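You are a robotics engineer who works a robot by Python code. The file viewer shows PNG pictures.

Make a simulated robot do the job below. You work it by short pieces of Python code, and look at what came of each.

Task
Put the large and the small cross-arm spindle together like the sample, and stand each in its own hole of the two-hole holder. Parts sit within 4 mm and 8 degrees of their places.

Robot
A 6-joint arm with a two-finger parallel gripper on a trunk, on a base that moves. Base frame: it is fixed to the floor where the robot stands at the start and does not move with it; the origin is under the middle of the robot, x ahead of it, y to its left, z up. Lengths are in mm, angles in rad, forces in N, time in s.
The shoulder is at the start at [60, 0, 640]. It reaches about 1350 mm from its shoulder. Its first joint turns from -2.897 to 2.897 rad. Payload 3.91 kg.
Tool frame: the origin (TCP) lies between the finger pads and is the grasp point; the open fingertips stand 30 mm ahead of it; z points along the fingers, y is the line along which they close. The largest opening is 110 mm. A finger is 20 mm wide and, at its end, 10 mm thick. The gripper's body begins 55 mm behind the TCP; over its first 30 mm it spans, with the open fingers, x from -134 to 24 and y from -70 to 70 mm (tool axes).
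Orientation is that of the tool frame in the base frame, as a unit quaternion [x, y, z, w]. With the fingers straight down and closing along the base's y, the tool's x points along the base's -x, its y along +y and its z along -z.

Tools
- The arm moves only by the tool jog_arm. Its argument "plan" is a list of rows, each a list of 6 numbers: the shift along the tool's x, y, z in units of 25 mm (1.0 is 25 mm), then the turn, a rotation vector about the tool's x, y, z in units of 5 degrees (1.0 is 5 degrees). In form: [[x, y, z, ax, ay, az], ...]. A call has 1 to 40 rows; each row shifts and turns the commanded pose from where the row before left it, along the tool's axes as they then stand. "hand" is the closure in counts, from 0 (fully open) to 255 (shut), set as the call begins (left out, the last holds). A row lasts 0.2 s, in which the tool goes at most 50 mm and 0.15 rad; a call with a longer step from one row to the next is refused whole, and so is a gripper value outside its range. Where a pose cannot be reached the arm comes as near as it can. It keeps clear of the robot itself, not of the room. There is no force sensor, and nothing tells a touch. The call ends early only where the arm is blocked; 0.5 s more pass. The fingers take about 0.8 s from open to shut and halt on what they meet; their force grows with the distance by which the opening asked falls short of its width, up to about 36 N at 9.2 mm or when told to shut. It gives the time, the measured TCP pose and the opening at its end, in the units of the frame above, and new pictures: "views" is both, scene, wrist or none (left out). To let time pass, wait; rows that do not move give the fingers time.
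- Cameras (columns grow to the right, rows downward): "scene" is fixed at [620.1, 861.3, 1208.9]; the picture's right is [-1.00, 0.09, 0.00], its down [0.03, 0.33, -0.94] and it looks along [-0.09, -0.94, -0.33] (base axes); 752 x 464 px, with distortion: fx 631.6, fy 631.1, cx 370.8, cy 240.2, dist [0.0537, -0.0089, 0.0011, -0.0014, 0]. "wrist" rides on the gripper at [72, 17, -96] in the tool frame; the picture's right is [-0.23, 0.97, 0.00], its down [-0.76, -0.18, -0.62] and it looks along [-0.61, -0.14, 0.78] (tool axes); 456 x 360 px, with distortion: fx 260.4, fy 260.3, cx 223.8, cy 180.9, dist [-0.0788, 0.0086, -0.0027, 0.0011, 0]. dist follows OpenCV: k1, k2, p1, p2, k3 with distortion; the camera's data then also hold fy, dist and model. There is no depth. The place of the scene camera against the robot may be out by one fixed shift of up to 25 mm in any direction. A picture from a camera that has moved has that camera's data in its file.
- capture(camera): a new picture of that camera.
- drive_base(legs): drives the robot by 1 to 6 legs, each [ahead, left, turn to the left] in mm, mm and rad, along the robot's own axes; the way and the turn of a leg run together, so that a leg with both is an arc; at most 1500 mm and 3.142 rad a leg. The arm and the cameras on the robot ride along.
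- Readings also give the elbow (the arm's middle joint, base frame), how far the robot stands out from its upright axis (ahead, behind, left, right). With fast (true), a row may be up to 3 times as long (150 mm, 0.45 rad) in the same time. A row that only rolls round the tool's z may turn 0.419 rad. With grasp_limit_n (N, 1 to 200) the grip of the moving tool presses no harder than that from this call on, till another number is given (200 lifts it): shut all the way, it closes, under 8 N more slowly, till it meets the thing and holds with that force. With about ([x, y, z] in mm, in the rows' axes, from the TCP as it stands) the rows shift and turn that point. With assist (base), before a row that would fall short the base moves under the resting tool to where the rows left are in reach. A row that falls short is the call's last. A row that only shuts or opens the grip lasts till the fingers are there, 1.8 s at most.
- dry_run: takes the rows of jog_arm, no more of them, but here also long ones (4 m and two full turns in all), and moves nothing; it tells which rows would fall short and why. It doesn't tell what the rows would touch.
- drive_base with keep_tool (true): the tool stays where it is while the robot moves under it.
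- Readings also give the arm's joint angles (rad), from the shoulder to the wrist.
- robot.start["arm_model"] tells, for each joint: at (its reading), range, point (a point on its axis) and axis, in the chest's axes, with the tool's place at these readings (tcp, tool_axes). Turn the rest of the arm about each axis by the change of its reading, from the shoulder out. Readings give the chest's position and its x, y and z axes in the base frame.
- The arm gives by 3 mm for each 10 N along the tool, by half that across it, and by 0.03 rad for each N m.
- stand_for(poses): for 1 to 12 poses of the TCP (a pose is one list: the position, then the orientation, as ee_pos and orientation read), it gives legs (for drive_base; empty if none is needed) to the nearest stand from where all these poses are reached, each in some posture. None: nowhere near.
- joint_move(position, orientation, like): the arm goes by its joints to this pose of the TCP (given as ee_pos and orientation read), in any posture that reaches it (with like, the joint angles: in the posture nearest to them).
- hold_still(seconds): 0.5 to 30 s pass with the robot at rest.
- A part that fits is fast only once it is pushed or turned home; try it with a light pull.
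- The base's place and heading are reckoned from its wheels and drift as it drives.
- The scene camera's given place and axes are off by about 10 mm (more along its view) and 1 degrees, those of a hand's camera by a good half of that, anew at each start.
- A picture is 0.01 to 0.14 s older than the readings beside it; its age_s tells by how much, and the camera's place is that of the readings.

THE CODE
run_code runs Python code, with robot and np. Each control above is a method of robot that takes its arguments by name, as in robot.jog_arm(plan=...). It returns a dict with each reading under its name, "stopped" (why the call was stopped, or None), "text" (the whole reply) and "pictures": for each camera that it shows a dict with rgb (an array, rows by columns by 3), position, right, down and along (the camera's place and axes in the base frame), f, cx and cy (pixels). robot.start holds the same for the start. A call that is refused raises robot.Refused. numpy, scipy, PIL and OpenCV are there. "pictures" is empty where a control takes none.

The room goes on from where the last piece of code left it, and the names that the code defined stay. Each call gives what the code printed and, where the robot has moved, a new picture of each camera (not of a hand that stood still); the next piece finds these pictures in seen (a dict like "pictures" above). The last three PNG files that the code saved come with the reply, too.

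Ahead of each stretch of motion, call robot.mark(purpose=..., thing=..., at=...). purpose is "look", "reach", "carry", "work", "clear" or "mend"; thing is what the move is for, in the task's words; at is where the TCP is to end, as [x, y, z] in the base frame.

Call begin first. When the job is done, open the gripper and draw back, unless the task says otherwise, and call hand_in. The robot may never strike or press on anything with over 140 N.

Request:
begin()

```text
The code runs in /workdir/runs/start0.
time_s: 0.0
ee_pos: [438.1, 423.7, 1089.4]
orientation: [-0.001, 1.0, 0.0, 0.0]
width: 110.2
joint angles: [-0.843, -0.045, 0.0, 1.587, 0.0, 1.599, 0.843]
elbow: [73.2, 15.2, 1232.8]
robot x, y, heading: [-0.0, -1.4, -0.002]
stands out: [574.0, 305.0, 494.0, 305.0]
chest position: [60.9, 1.4, 638.7]
chest axes: [[1.0, 0.0, -0.0022], [0.0, 1.0, -0.0014], [0.0022, 0.0014, 1.0]]
at 0 s; pictures: scene, wrist
```

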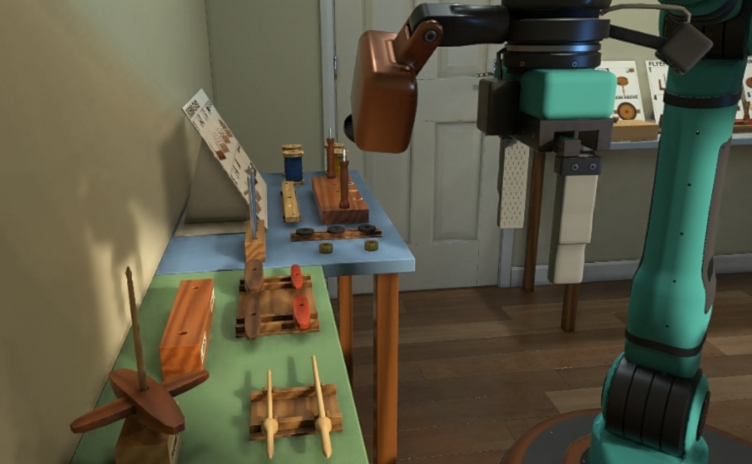

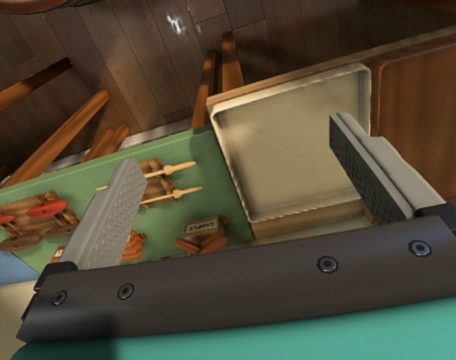

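```python
import pickle, cv2
from PIL import Image
s=robot.start
for k,v in s.items():
    if k not in('pictures',): print(k, v)
for c,p in s['pictures'].items():
    print(c,{k:v for k,v in p.items() if k!='rgb'})
im=Image.fromarray(s['pictures']['scene']['rgb'])
im.crop((50,230,380,464)).resize((1320,936),Image.LANCZOS).save('a.png')
im.crop((150,70,430,290)).resize((1120,880),Image.LANCZOS).save('b.png')
im=Image.fromarray(s['pictures']['wrist']['rgb'])
im.crop((0,120,280,300)).resize((1400,900),Image.LANCZOS).save('c.png')
```

```text
stopped None
text time_s: 0.0
ee_pos: [438.1, 423.7, 1089.4]
orientation: [-0.001, 1.0, 0.0, 0.0]
width: 110.2
joint angles: [-0.843, -0.045, 0.0, 1.587, 0.0, 1.599, 0.843]
elbow: [73.2, 15.2, 1232.8]
robot x, y, heading: [-0.0, -1.4, -0.002]
stands out: [574.0, 305.0, 494.0, 305.0]
chest position: [60.9, 1.4, 638.7]
chest axes: [[1.0, 0.0, -0.0022], [0.0, 1.0, -0.0014], [0.0022, 0.0014, 1.0]]
time_s 0.0
ee_pos [438.1, 423.7, 1089.4]
orientation [-0.001, 1.0, 0.0, 0.0]
width 110.2
joint angles [-0.843, -0.045, 0.0, 1.587, 0.0, 1.599, 0.843]
elbow [73.2, 15.2, 1232.8]
robot x, y, heading [-0.0, -1.4, -0.002]
stands out [574.0, 305.0, 494.0, 305.0]
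chest position [60.9, 1.4, 638.7]
chest axes [[1.0, 0.0, -0.0022], [0.0, 1.0, -0.0014], [0.0022, 0.0014, 1.0]]
arm_model {'at': [-0.84352, -0.04485, 0.0, 1.58598, -0.00087, 1.59925, 0.84334], 'range': [[-2.86234, 2.86234], [-1.46608, 2.05949], [0.0, 0.0], [0.03491, 2.56563], [-2.86234, 2.86234], [-2.00713, 2.00713], [-3.00197, 3.00197]], 'point': [[-1.1, -0.7, -149.3], [-1.4, -0.9, 0.7], [-7.1, -7.1, 178.3], [10.4, 13.0, 595.0], [125.7, 142.6, 646.8], [372.9, 420.4, 658.8], [373.2, 420.6, 588.8]], 'axis': [[0.0022, 0.0014, -1.0], [-0.747, 0.6648, -0.0007], [0.0, 0.0, 0.0], [-0.747, 0.6648, -0.0007], [0.6645, 0.7466, 0.0321], [-0.747, 0.6648, -0.0015], [0.0036, 0.0018, -1.0]], 'slides': [False, False, False, False, False, False, False], 'tcp': [373.7, 420.8, 453.8], 'tool_axes': [[-1.0, -0.0002, -0.0036], [-0.0002, 1.0, 0.0018], [0.0036, 0.0018, -1.0]]}
scene {'position': array([ 620.1,  861.3, 1208.9]), 'right': array([-0.9955,  0.0949,  0.    ]), 'down': array([ 0.0313,  0.3281, -0.9441]), 'along': array([-0.0896, -0.9399, -0.3296]), 'f': 631.6, 'cx': 370.8, 'cy': 240.2, 'fy': 631.1, 'dist': array([ 0.0537, -0.0089,  0.0011, -0.0014,  0.    ]), 'model': 'radial', 'age_s': 0.095}
wrist {'position': array([ 365.1,  440.7, 1186.2]), 'right': array([ 0.2257,  0.9742, -0.0018]), 'down': array([ 0.7623, -0.1754,  0.623 ]), 'along': array([ 0.6066, -0.142 , -0.7822]), 'f': 260.4, 'cx': 223.8, 'cy': 180.9, 'fy': 260.3, 'dist': array([-0.0788,  0.0086, -0.0027,  0.0011,  0.    ]), 'model': 'radial', 'age_s': 0.116}
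at 0 s; pictures: a.png, b.png, c.png
```

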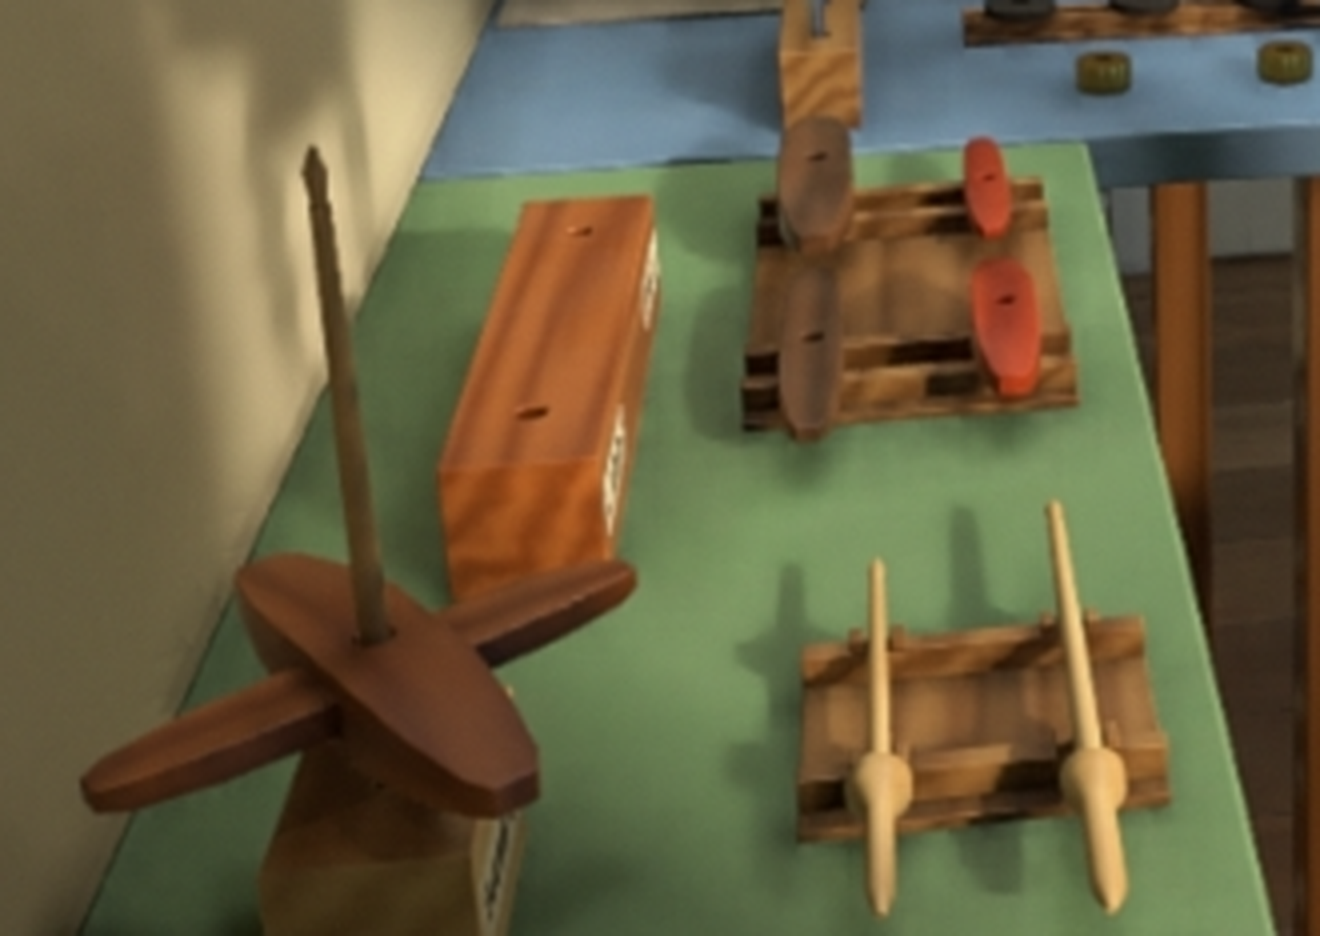

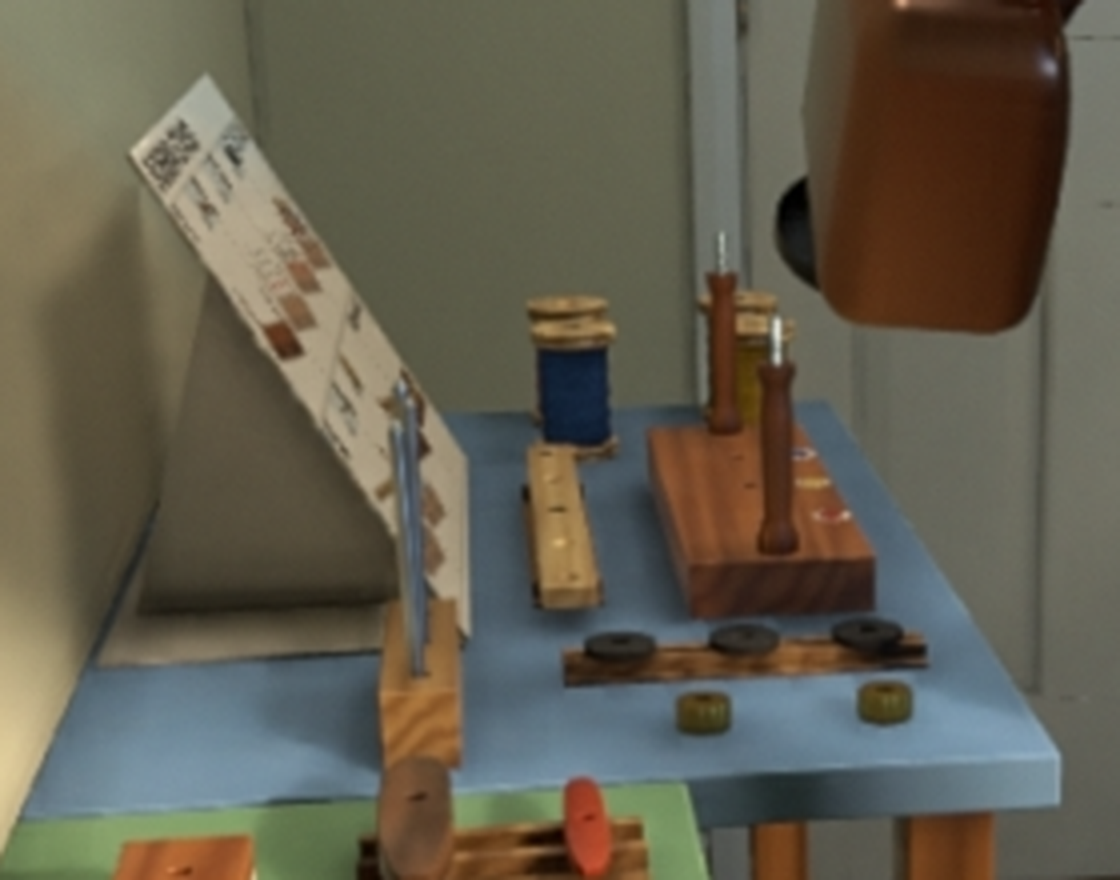

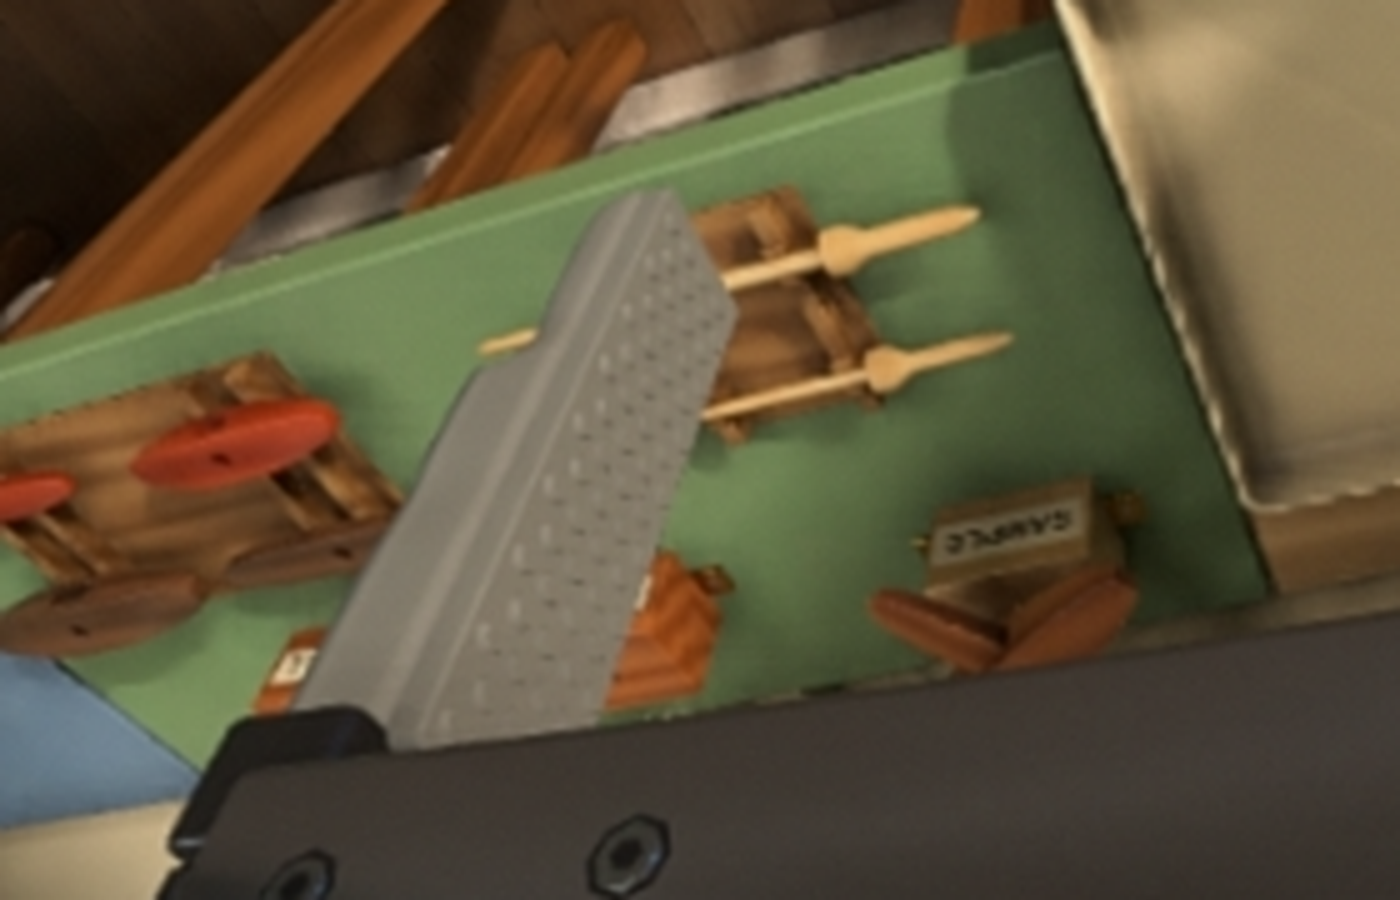

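```python
from scipy.spatial.transform import Rotation as Rot
np.set_printoptions(precision=2,suppress=True,linewidth=150)
def K(p): return np.array([[p['f'],0,p['cx']],[0,p.get('fy',p['f']),p['cy']],[0,0,1.]])
def Rc(p):
    M=np.array([p['right'],p['down'],p['along']],float).T
    u,_,vt=np.linalg.svd(M); return u@vt
def ray(p,uv):
    n=cv2.undistortPoints(np.array([[uv]],float),K(p),np.array(p['dist'],float))[0,0]
    d=Rc(p)@np.array([n[0],n[1],1.]); return np.array(p['position'],float),d/np.linalg.norm(d)
def proj(p,X):
    X=np.atleast_2d(np.array(X,float)); Xc=(X-p['position'])@Rc(p)
    uv,_=cv2.projectPoints(Xc,np.zeros(3),np.zeros(3),K(p),np.array(p['dist'],float)); return uv[:,0]
def tri(obs):
    A=np.zeros((3,3));b=np.zeros(3);rs=[ray(p,uv) for p,uv in obs]
    for o,d in rs:
        M=np.eye(3)-np.outer(d,d);A+=M;b+=M@o
    X=np.linalg.solve(A,b)
    return X,[round(float(np.linalg.norm(np.cross(X-o,d))),1) for o,d in rs]
def onz(p,uv,z):
    o,d=ray(p,uv); return o+d*(z-o[2])/d[2]
S0=s['pictures']['scene'];W0=s['pictures']['wrist']
def a(x,y): return (50+x/4-.5+.125,230+y/4-.5+.125)
def c(x,y): return (x/5-.4,120+y/5-.4)
pts={'Lshaft foot':((1112,912),(980,213)),'Lshaft top':((1053,502),(480,348)),'Sshaft foot':((882,915),(1012,338)),'Lbulb':((1093,780),(840,251)),'Sbulb':((880,788),(885,368)),
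'red thick hole':((1006,299),(221,459)),'brown thin hole':((812,337),(342,551)),'brown thick hole':((817,157),(81,630)),
'cradle corner':((1168,800),(790,188)),'rack corner':((1078,403),(263,353))}
for k,(u,v) in pts.items(): print(k,*tri([(S0,a(*u)),(W0,c(*v))]))
```

```text
Lshaft foot [613.61 330.12 794.58] [1.2, 1.2]
Lshaft top [628.55 115.23 792.72] [4.5, 4.5]
Sshaft foot [671.07 326.08 796.05] [2.1, 2.1]
Lbulb [617.52 274.56 794.62] [1.9, 1.9]
Sbulb [674.89 272.29 795.35] [2.5, 2.5]
red thick hole [645.43 -13.97 809.63] [7.0, 7.0]
brown thin hole [716.87  -6.46 800.89] [6.8, 6.8]
brown thick hole [ 726.41 -157.16  815.68] [9.1, 9.1]
cradle corner [597.09 258.91 775.97] [2.4, 2.4]
rack corner [620.04   5.19 774.35] [6.9, 6.9]
at 0 s; pictures: none, as the robot has not moved
```

```python
print('sample label',*tri([(S0,a(498,870)),(W0,c(1010,530))]))
print('sample thick end',*tri([(S0,a(510,795)),(W0,c(1125,590))]))
print('sample thin end',*tri([(S0,a(632,578)),(W0,c(875,600))]))
print('table corner',*tri([(S0,a(1087,143)),(W0,c(0,380))]))
for z in (800,820,840): print(z,'holder',onz(S0,a(533,411),z),onz(S0,a(580,231),z),onz(S0,a(443,468),z),onz(S0,a(600,460),z),onz(S0,a(652,196),z))
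for z in (760,770): print(z,'table',onz(S0,a(1087,143),z),onz(S0,a(420,182),z),onz(S0,a(1275,930),z),onz(S0,a(85,930),z))
for z in (860,880,900): print(z,'sample hole',onz(S0,a(375,635),z))
o,d=ray(S0,a(312,147))
for y in (280,300,320,340): print(o+d*(y-o[1])/d[1])

from scipy.spatial.transform import Slerp
from scipy.interpolate import PchipInterpolator, CubicSpline
R0=Rot.from_quat([0,1,0,0])
def ori(yaw=0,tilt=0,roll=0):
    # yaw about base z; tilt>0: fingers lean toward the heading (tool -x side goes up)
    return Rot.from_euler('z',yaw,degrees=True)*Rot.from_euler('x',roll,degrees=True)*Rot.from_euler('y',-tilt,degrees=True)*R0
print(ori(0,30).as_matrix())
class St: pass
st=St(); st.p=np.array(s['ee_pos'],float); st.R=Rot.from_quat(s['orientation']); st.last=s
shots=[]
def plan(wps,v=35.,w=0.11,p0=None,r0=None,minn=2):
    """smooth path through waypoints [(p,R),..]; v mm/row, w rad/row at most"""
    P=[st.p if p0 is None else np.array(p0,float)]+[np.array(q[0],float) for q in wps]; Rs=[st.R if r0 is None else r0]+[q[1] for q in wps]
    T=[0]
    for i in range(1,len(P)):
        T.append(T[-1]+max(np.linalg.norm(P[i]-P[i-1])/v,(Rs[i-1].inv()*Rs[i]).magnitude()/w,1e-3))
    T=np.array(T); f=PchipInterpolator(T,np.array(P)) if len(P)>2 else (lambda t:P[0]+(P[1]-P[0])*t/T[-1])
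    sl=Slerp(T,Rot.concatenate(Rs))
    n=max(minn,int(np.ceil(T[-1]))+ (2 if T[-1]>2 else 1))
    while True:
        wt=np.minimum(1,np.minimum(np.arange(1,n+1),np.arange(n,0,-1))/2.5)
        ts=np.clip(np.cumsum(wt)/wt.sum()*T[-1],0,T[-1])
        p,r=P[0],Rs[0]; rows=[];poses=[];ok=True
        for t in ts:
            q=np.array(f(t));rr=sl(t)
            dp=r.inv().apply(q-p);dr=(r.inv()*rr).as_rotvec()
            if np.linalg.norm(dp)>min(49,v*1.3) or np.linalg.norm(dr)>min(.148,w*1.3): ok=False;break
            rows.append([*(dp/25),*(np.degrees(dr)/5)]);poses.append((q,rr));p,r=q,rr
        if ok: break
        n+=1
    return [[float(x) for x in r] for r in rows],poses
def rep(r):
    p=np.array(r['ee_pos']);R=Rot.from_quat(r['orientation'])
    print('t',r['time_s'],'ee',p,'err',p-st.p,'rot err deg',np.degrees((R*st.R.inv()).as_rotvec()),'width',r['width'],'stopped',r['stopped'],'j',r['joint angles'])
def go(wps,hand=None,v=35.,w=0.11,views='both',pad=0,pre=0,**kw):
    rows,poses=plan(wps,v,w); rows=[[0.]*6]*pre+rows+[[0.]*6]*pad
    assert len(rows)<=40,len(rows)
    args=dict(plan=rows,views=views,**kw)
    if hand is not None: args['hand']=int(hand)
    r=robot.jog_arm(**args); st.p,st.R=poses[-1]; st.last=r; rep(r); return r
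def snap(name=None):
    r=robot.capture(camera='wrist'); r2=robot.capture(camera='scene')
    d=dict(w=r['pictures']['wrist'],s=r2['pictures']['scene'],p=np.array(r.get('ee_pos',st.last['ee_pos'])),R=Rot.from_quat(r.get('orientation',st.last['orientation'])),width=r.get('width',st.last['width']),cp=st.p.copy(),cR=st.R)
    shots.append(d); print('shot',len(shots)-1); return d
def show(p,fn,box=None,k=3,marks=None):
    im=Image.fromarray(p['rgb'] if isinstance(p,dict) else p)
    if box is None: box=(0,0)+im.size
    im=im.crop(box); im=im.resize((im.size[0]*k,im.size[1]*k),Image.BICUBIC)
    if marks is not None:
        A=np.array(im)
        for u,v_ in marks: cv2.circle(A,(int(round(((u-box[0]+.5)*k-.5)*16)),int(round(((v_-box[1]+.5)*k-.5)*16))),32,(0,255,255),-1,cv2.LINE_AA,4)
        im=Image.fromarray(A)
    im.save(fn)
shots.append(dict(w=W0,s=S0,p=st.p.copy(),R=st.R,width=110.2,cp=st.p.copy(),cR=st.R))
r=robot.capture(camera='wrist'); print(r.keys()); print(r['text'])
```

```text
sample label [770.48 297.56 799.2 ] [5.2, 5.2]
sample thick end [750.95 353.4  859.2 ] [4.3, 4.3]
sample thin end [738.88 254.84 855.74] [4.9, 4.9]
table corner [601.33 -99.93 818.31] [14.3, 14.3]
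800 holder [803.29  54.48 800.  ] [ 813.27 -102.18  800.  ] [825.1   92.38 800.  ] [774.89  92.38 800.  ] [ 789.72 -136.38  800.  ]
820 holder [794.33  93.95 820.  ] [803.82 -55.06 820.  ] [815.07 129.99 820.  ] [767.32 129.99 820.  ] [781.43 -87.58 820.  ]
840 holder [785.37 133.41 840.  ] [794.37  -7.93 840.  ] [805.04 167.6  840.  ] [759.75 167.6  840.  ] [773.13 -38.78 840.  ]
760 table [ 607.25 -280.71  760.  ] [ 914.64 -261.86  760.  ] [568.98 298.93 760.  ] [883.67 264.43 760.  ]
770 table [ 607.53 -255.27  770.  ] [ 908.08 -236.84  770.  ] [570.12 311.46 770.  ] [877.8  277.73 770.  ]
860 sample hole [793.06 290.59 860.  ]
880 sample hole [783.15 323.3  880.  ]
900 sample hole [773.23 356.02 900.  ]
[796.06 280.   986.52]
[790.01 300.   994.18]
[ 783.95  320.   1001.83]
[ 777.9   340.   1009.48]
[[-0.87  0.    0.5 ]
 [ 0.    1.    0.  ]
 [-0.5   0.   -0.87]]
dict_keys(['stopped', 'text', 'taken', 'pictures'])
taken
at 0 s; pictures: none, as the robot has not moved
```

```python
robot.mark(purpose='reach',thing='thin arm of the small spindle',at=[560,240,930])
r=go([((560,240,930),ori(5,12))])
d=snap(); show(d['w'],'a.png',k=3)
```

```text
t 3.3 ee [559.8 239.7 931.8] err [-0.2 -0.3  1.8] rot err deg [-0.05  0.17 -0.17] width 110.2 stopped None j [-0.476, -0.126, 0.0, 1.962, -0.087, 1.112, 0.422]
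shot 1
at 3 s; pictures: scene, wrist, a.png
```

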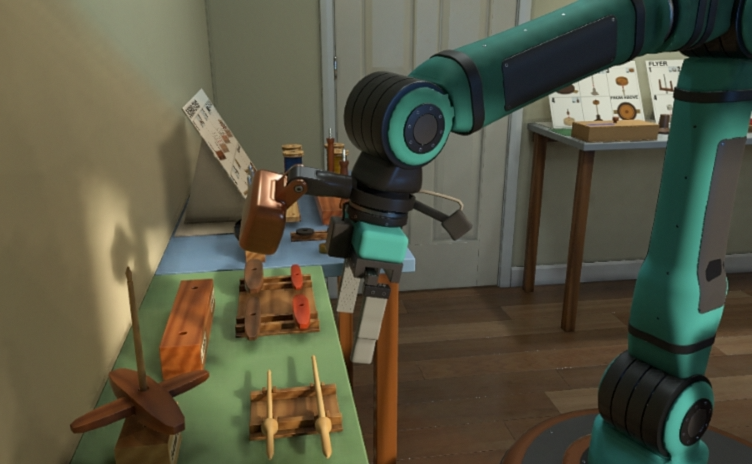

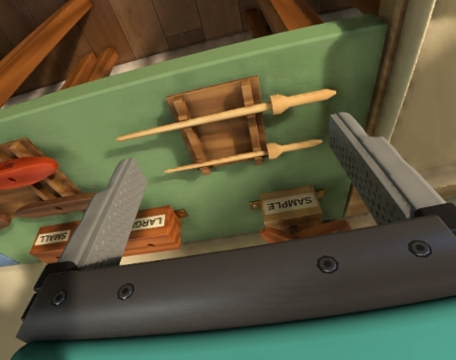

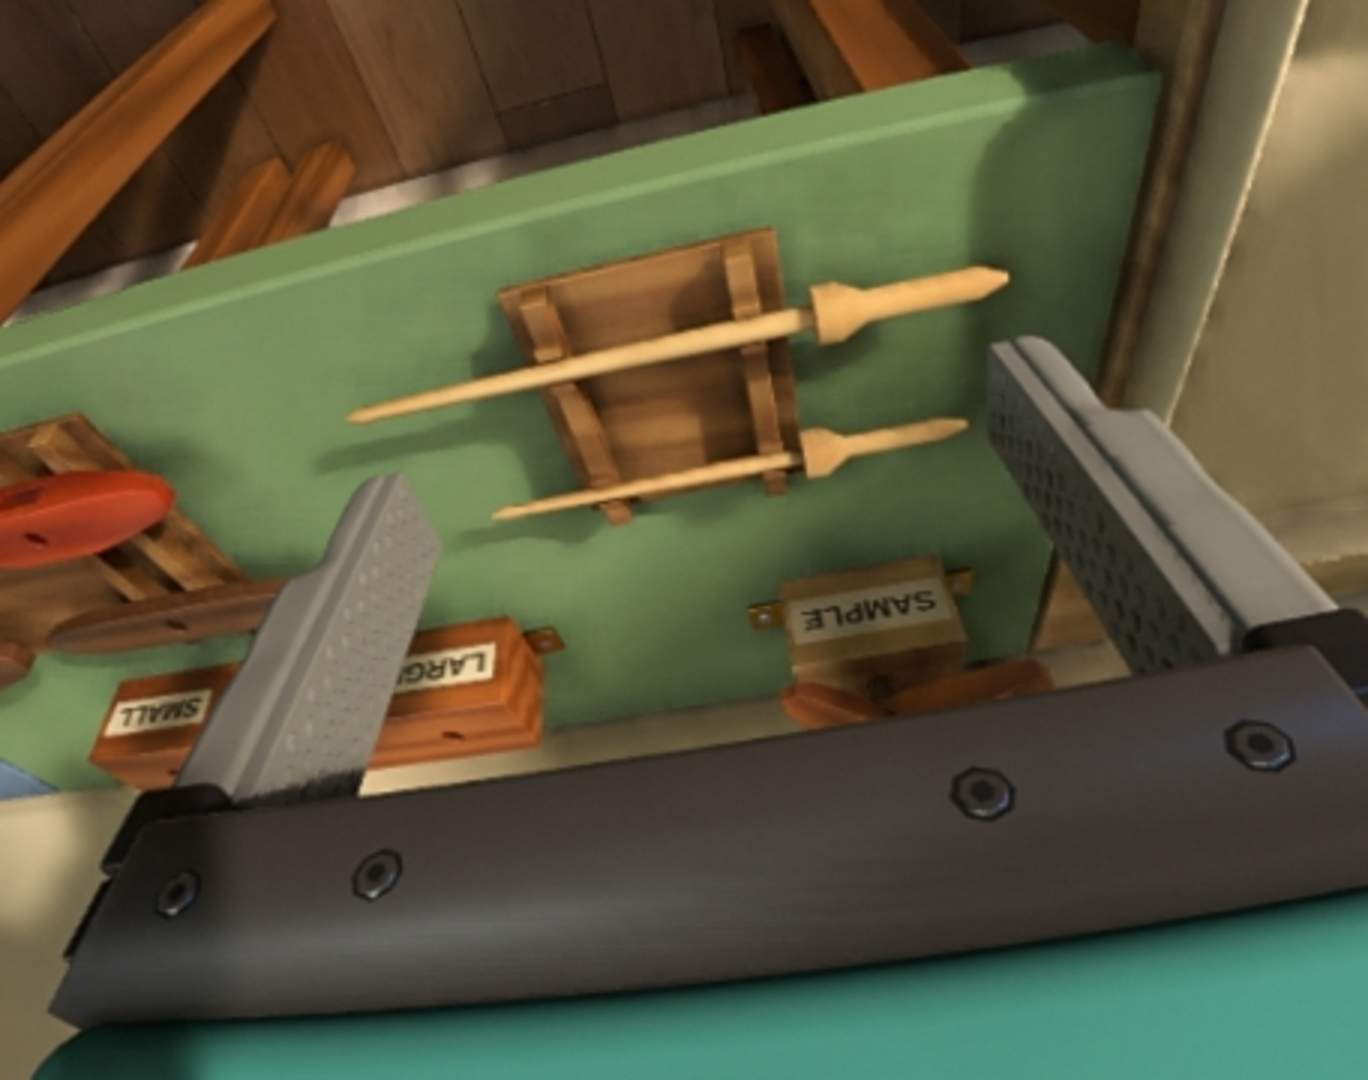

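```python
robot.mark(purpose='reach',thing='thin arm of the small spindle',at=[578,0,868])
r=go([((578,0,868),ori(8,18))])
d=snap(); show(d['w'],'a.png',k=3)
```

```text
t 5.9 ee [575.7  -2.  869.9] err [-2.3 -2.   1.9] rot err deg [-0.09  0.11 -0.11] width 110.2 stopped None j [0.023, -0.201, 0.0, 2.159, 0.063, 0.874, -0.194]
shot 2
at 6 s; pictures: scene, wrist, a.png
```

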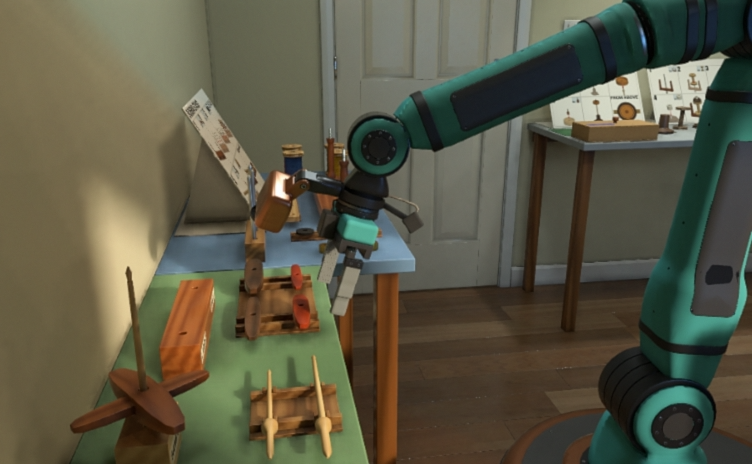

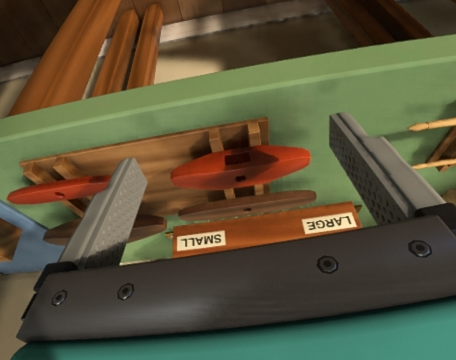

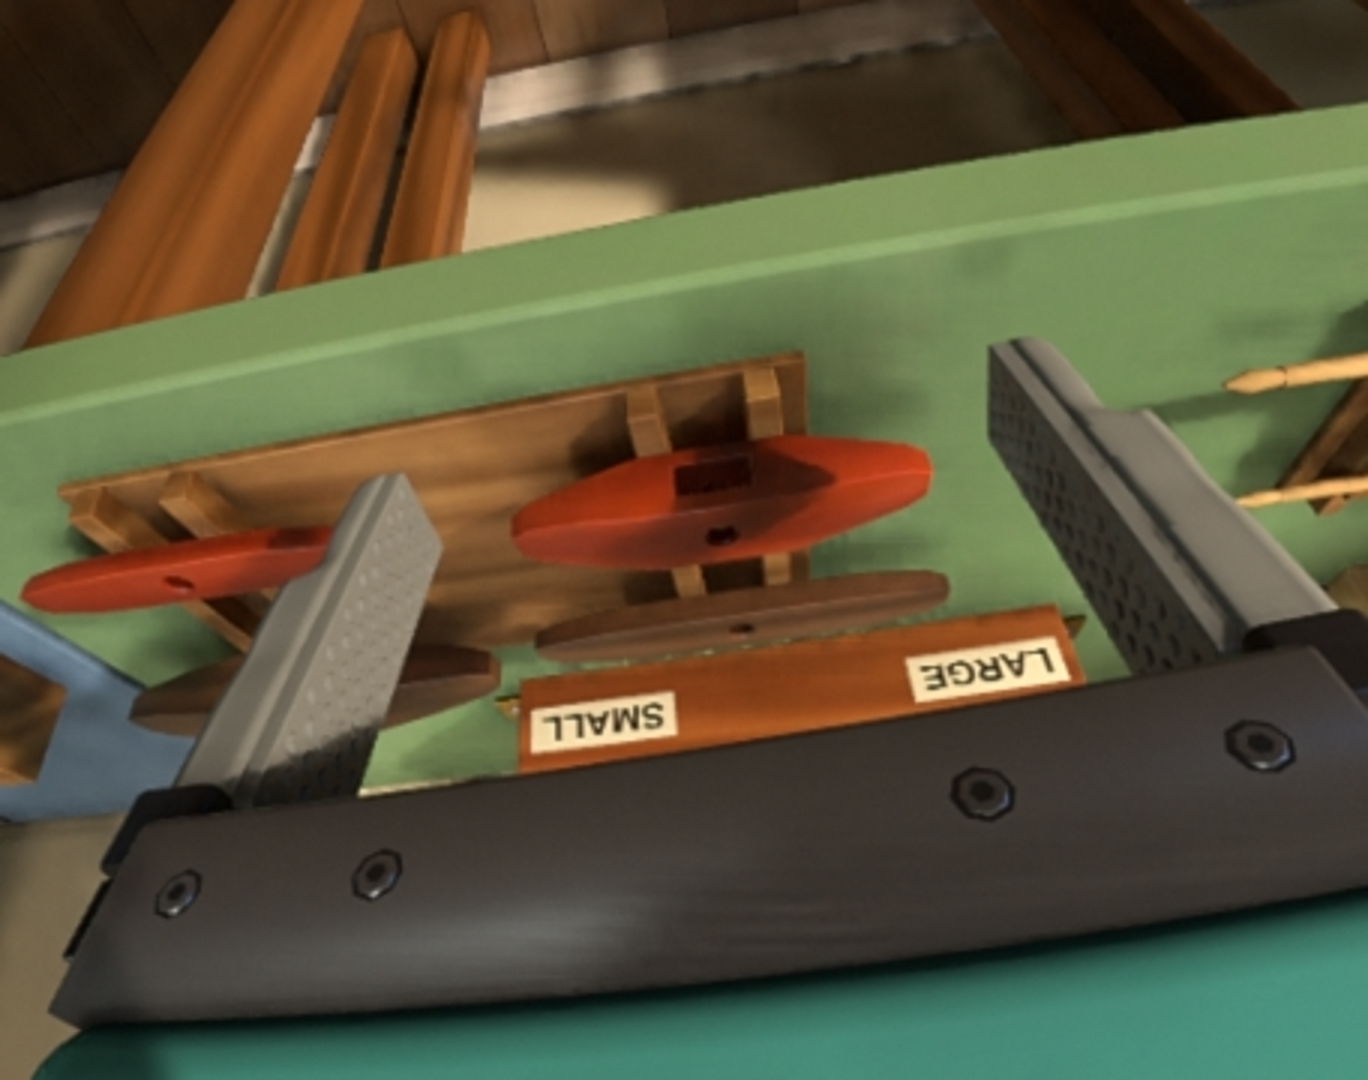

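```python
show(shots[2]['w'],'a.png',(160,105,330,235),8)
show(shots[2]['w'],'b.png',(0,140,180,260),8)
# average the scene pictures
sc=np.mean([sh['s']['rgb'].astype(float) for sh in shots],0).astype(np.uint8)
show(sc,'c.png',(225,252,335,347),11)
```

```text
at 6 s; pictures: a.png, b.png, c.png
```

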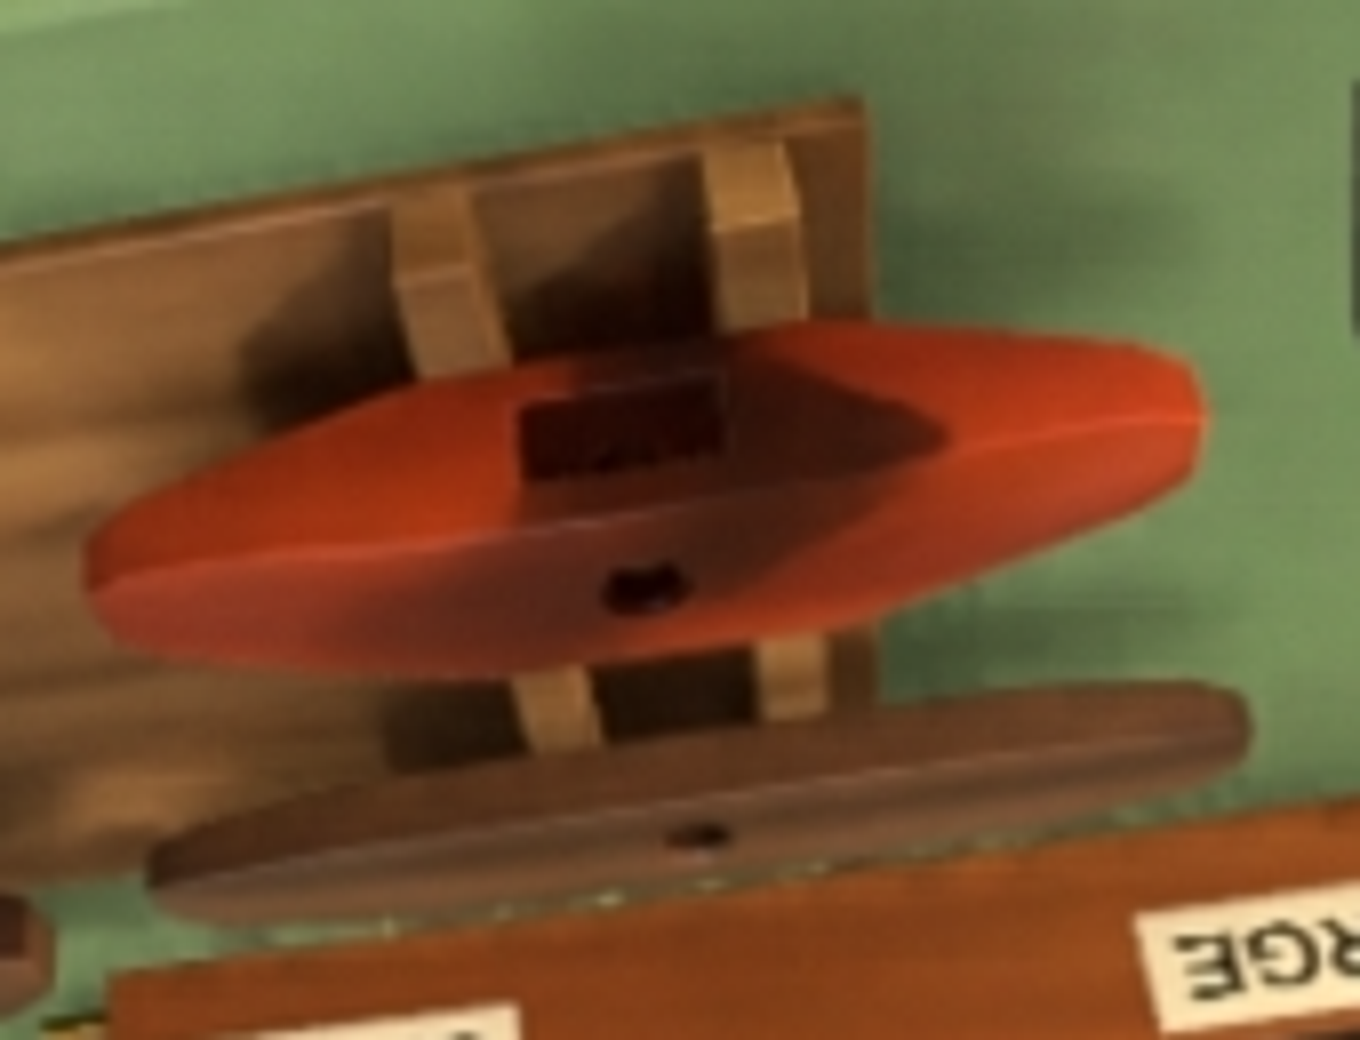

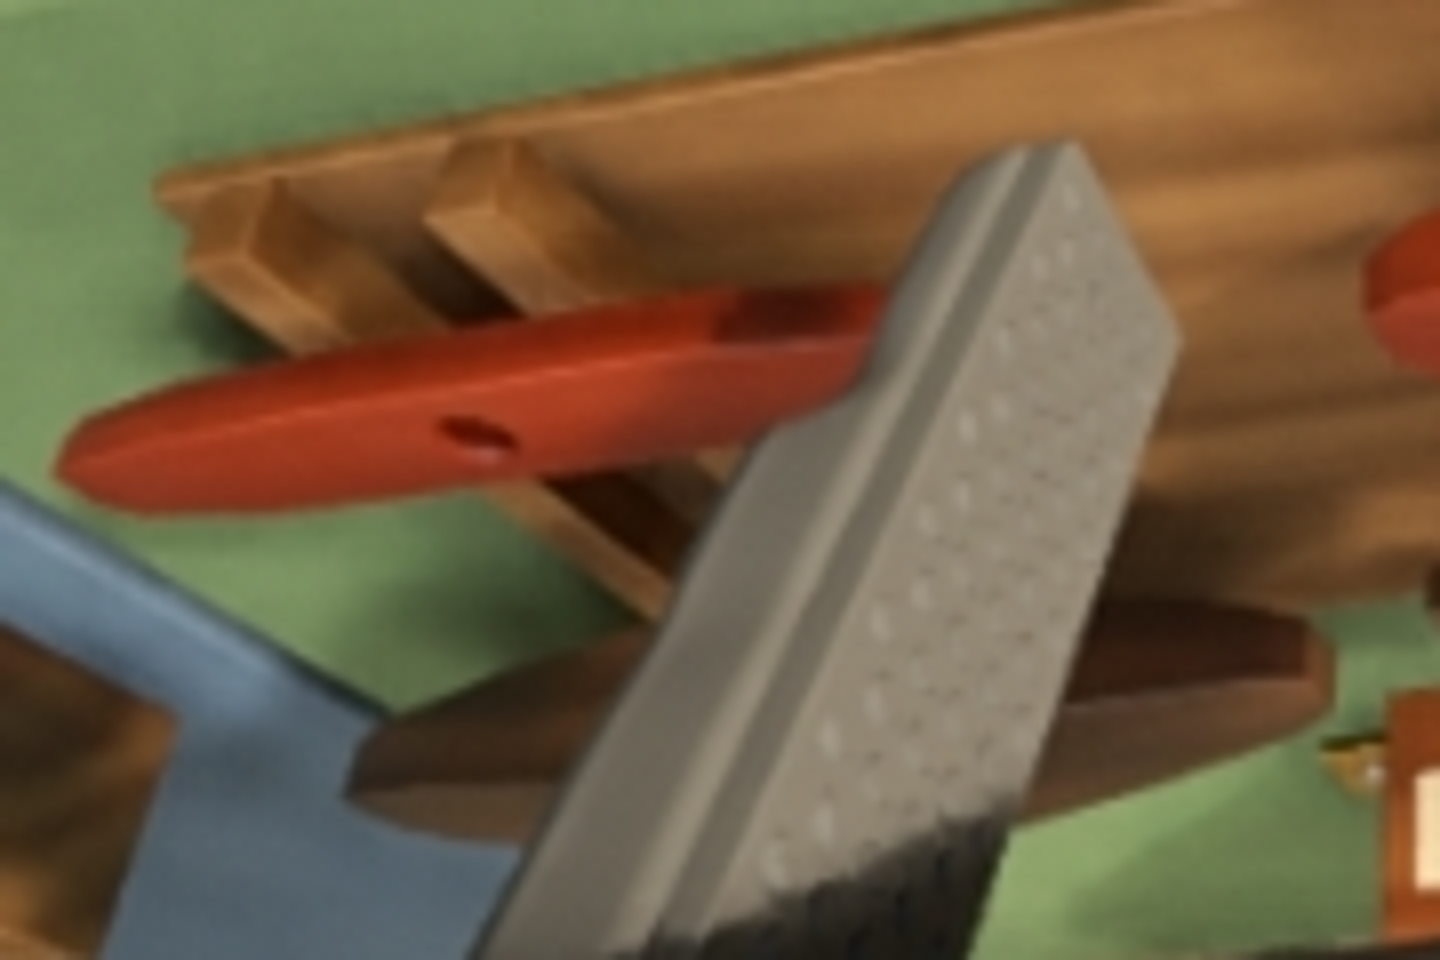

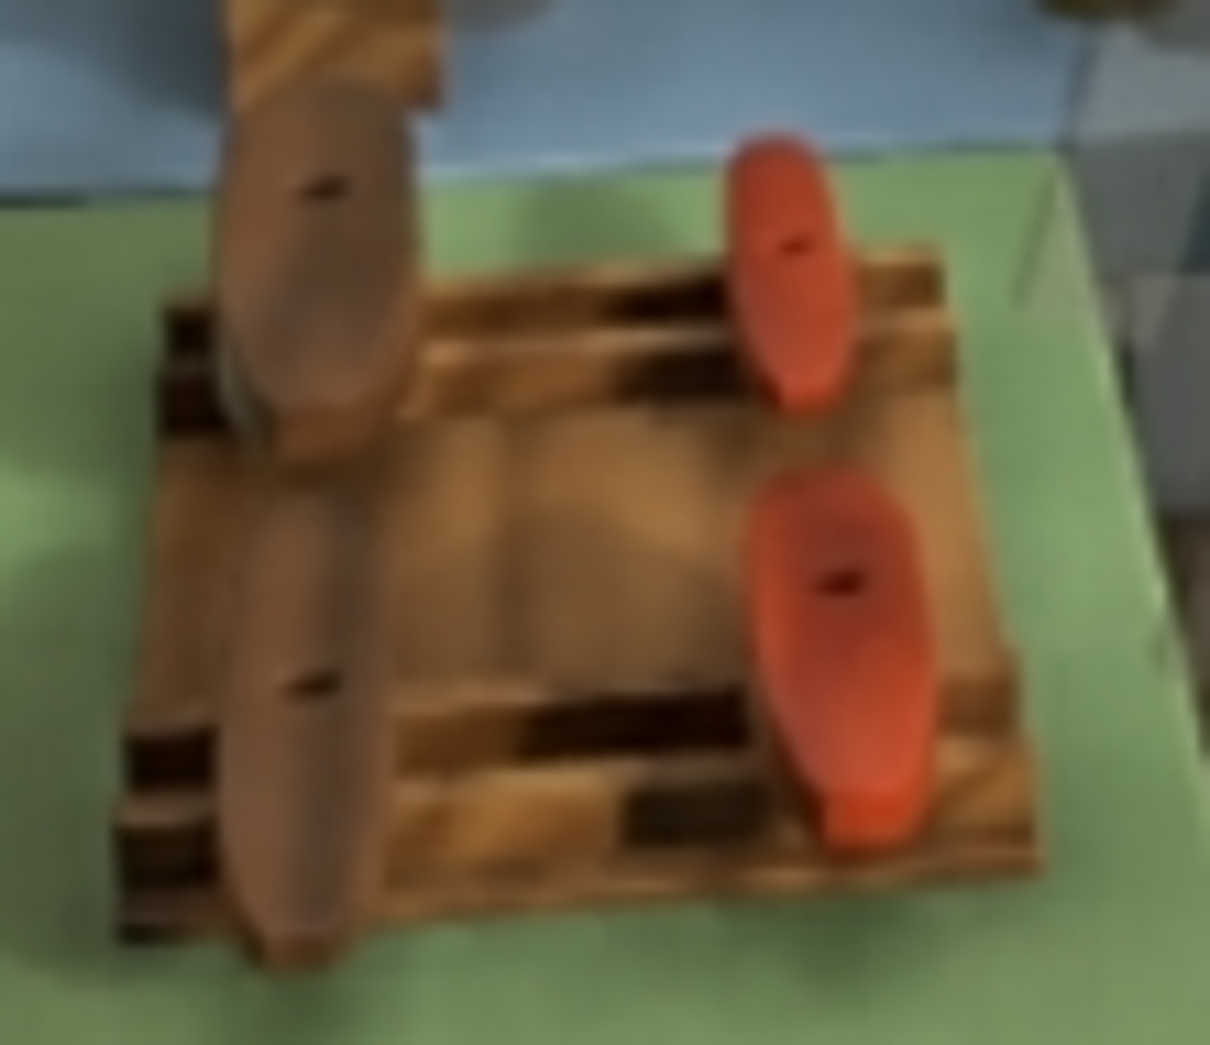

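```python
for sh in shots:
    R=sh['R']; w=sh['w']
    print(R.inv().apply(w['position']-sh['p']), np.round(R.inv().as_matrix()@Rc(w),4).T.tolist())
sh=shots[2]
tp=np.array([[x,y,30] for y in(-55.1,55.1) for x in (-10,10)]+[[x,y,0] for y in(-55.1,55.1) for x in (-10,10)])
uv=proj(sh['w'],sh['R'].apply(tp)+sh['p']); print(uv)
def grid(p,fn,box,k=8,step=10,marks=None,gain=1.):
    rgb=p['rgb'] if isinstance(p,dict) else p
    if gain!=1: rgb=(255*(rgb/255.)**(1/gain)).astype(np.uint8)
    im=Image.fromarray(rgb).crop(box); im=im.resize((im.size[0]*k,im.size[1]*k),Image.BICUBIC); A=np.array(im)
    for u in range(-(-box[0]//step)*step,box[2],step):
        x=int((u-box[0]+.5)*k); cv2.line(A,(x,0),(x,8),(255,255,255),1); cv2.putText(A,str(u),(x-12,20),0,.38,(255,255,255),1,cv2.LINE_AA)
    for v in range(-(-box[1]//step)*step,box[3],step):
        y=int((v-box[1]+.5)*k); cv2.line(A,(0,y),(8,y),(255,255,255),1); cv2.putText(A,str(v),(10,y+4),0,.38,(255,255,255),1,cv2.LINE_AA)
    if marks is not None:
        for u,v_ in marks:
            if abs(u)<3000 and abs(v_)<3000: cv2.circle(A,(int(round(((u-box[0]+.5)*k-.5)*16)),int(round(((v_-box[1]+.5)*k-.5)*16))),28,(0,255,255),-1,cv2.LINE_AA,4)
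    Image.fromarray(A).save(fn)
def px(box,k): return lambda x,y:(box[0]+(x+.5)/k-.5,box[1]+(y+.5)/k-.5)
grid(shots[1]['w'],'a.png',(0,120,200,270),7,marks=uv)
grid(shots[1]['w'],'b.png',(150,65,360,250),6,marks=uv)
grid(shots[2]['w'],'c.png',(270,100,456,250),7,marks=uv)
```

```text
[ 72.97  17.15 -96.8 ] [[-0.2276, 0.9737, 0.0018], [-0.7619, -0.177, -0.623], [-0.6063, -0.1432, 0.7822]]
[ 72.14  17.03 -96.96] [[-0.2284, 0.9736, -0.0016], [-0.7615, -0.1797, -0.6227], [-0.6065, -0.141, 0.7824]]
[ 72.01  15.72 -96.49] [[-0.2266, 0.974, 0.0006], [-0.7621, -0.1769, -0.6228], [-0.6065, -0.1416, 0.7824]]
[[141.98 174.74]
 [127.62 147.49]
 [326.29 139.03]
 [326.49 105.51]
 [128.21 209.17]
 [109.71 180.13]
 [345.89 170.98]
 [348.56 133.67]]
at 6 s; pictures: a.png, b.png, c.png
```

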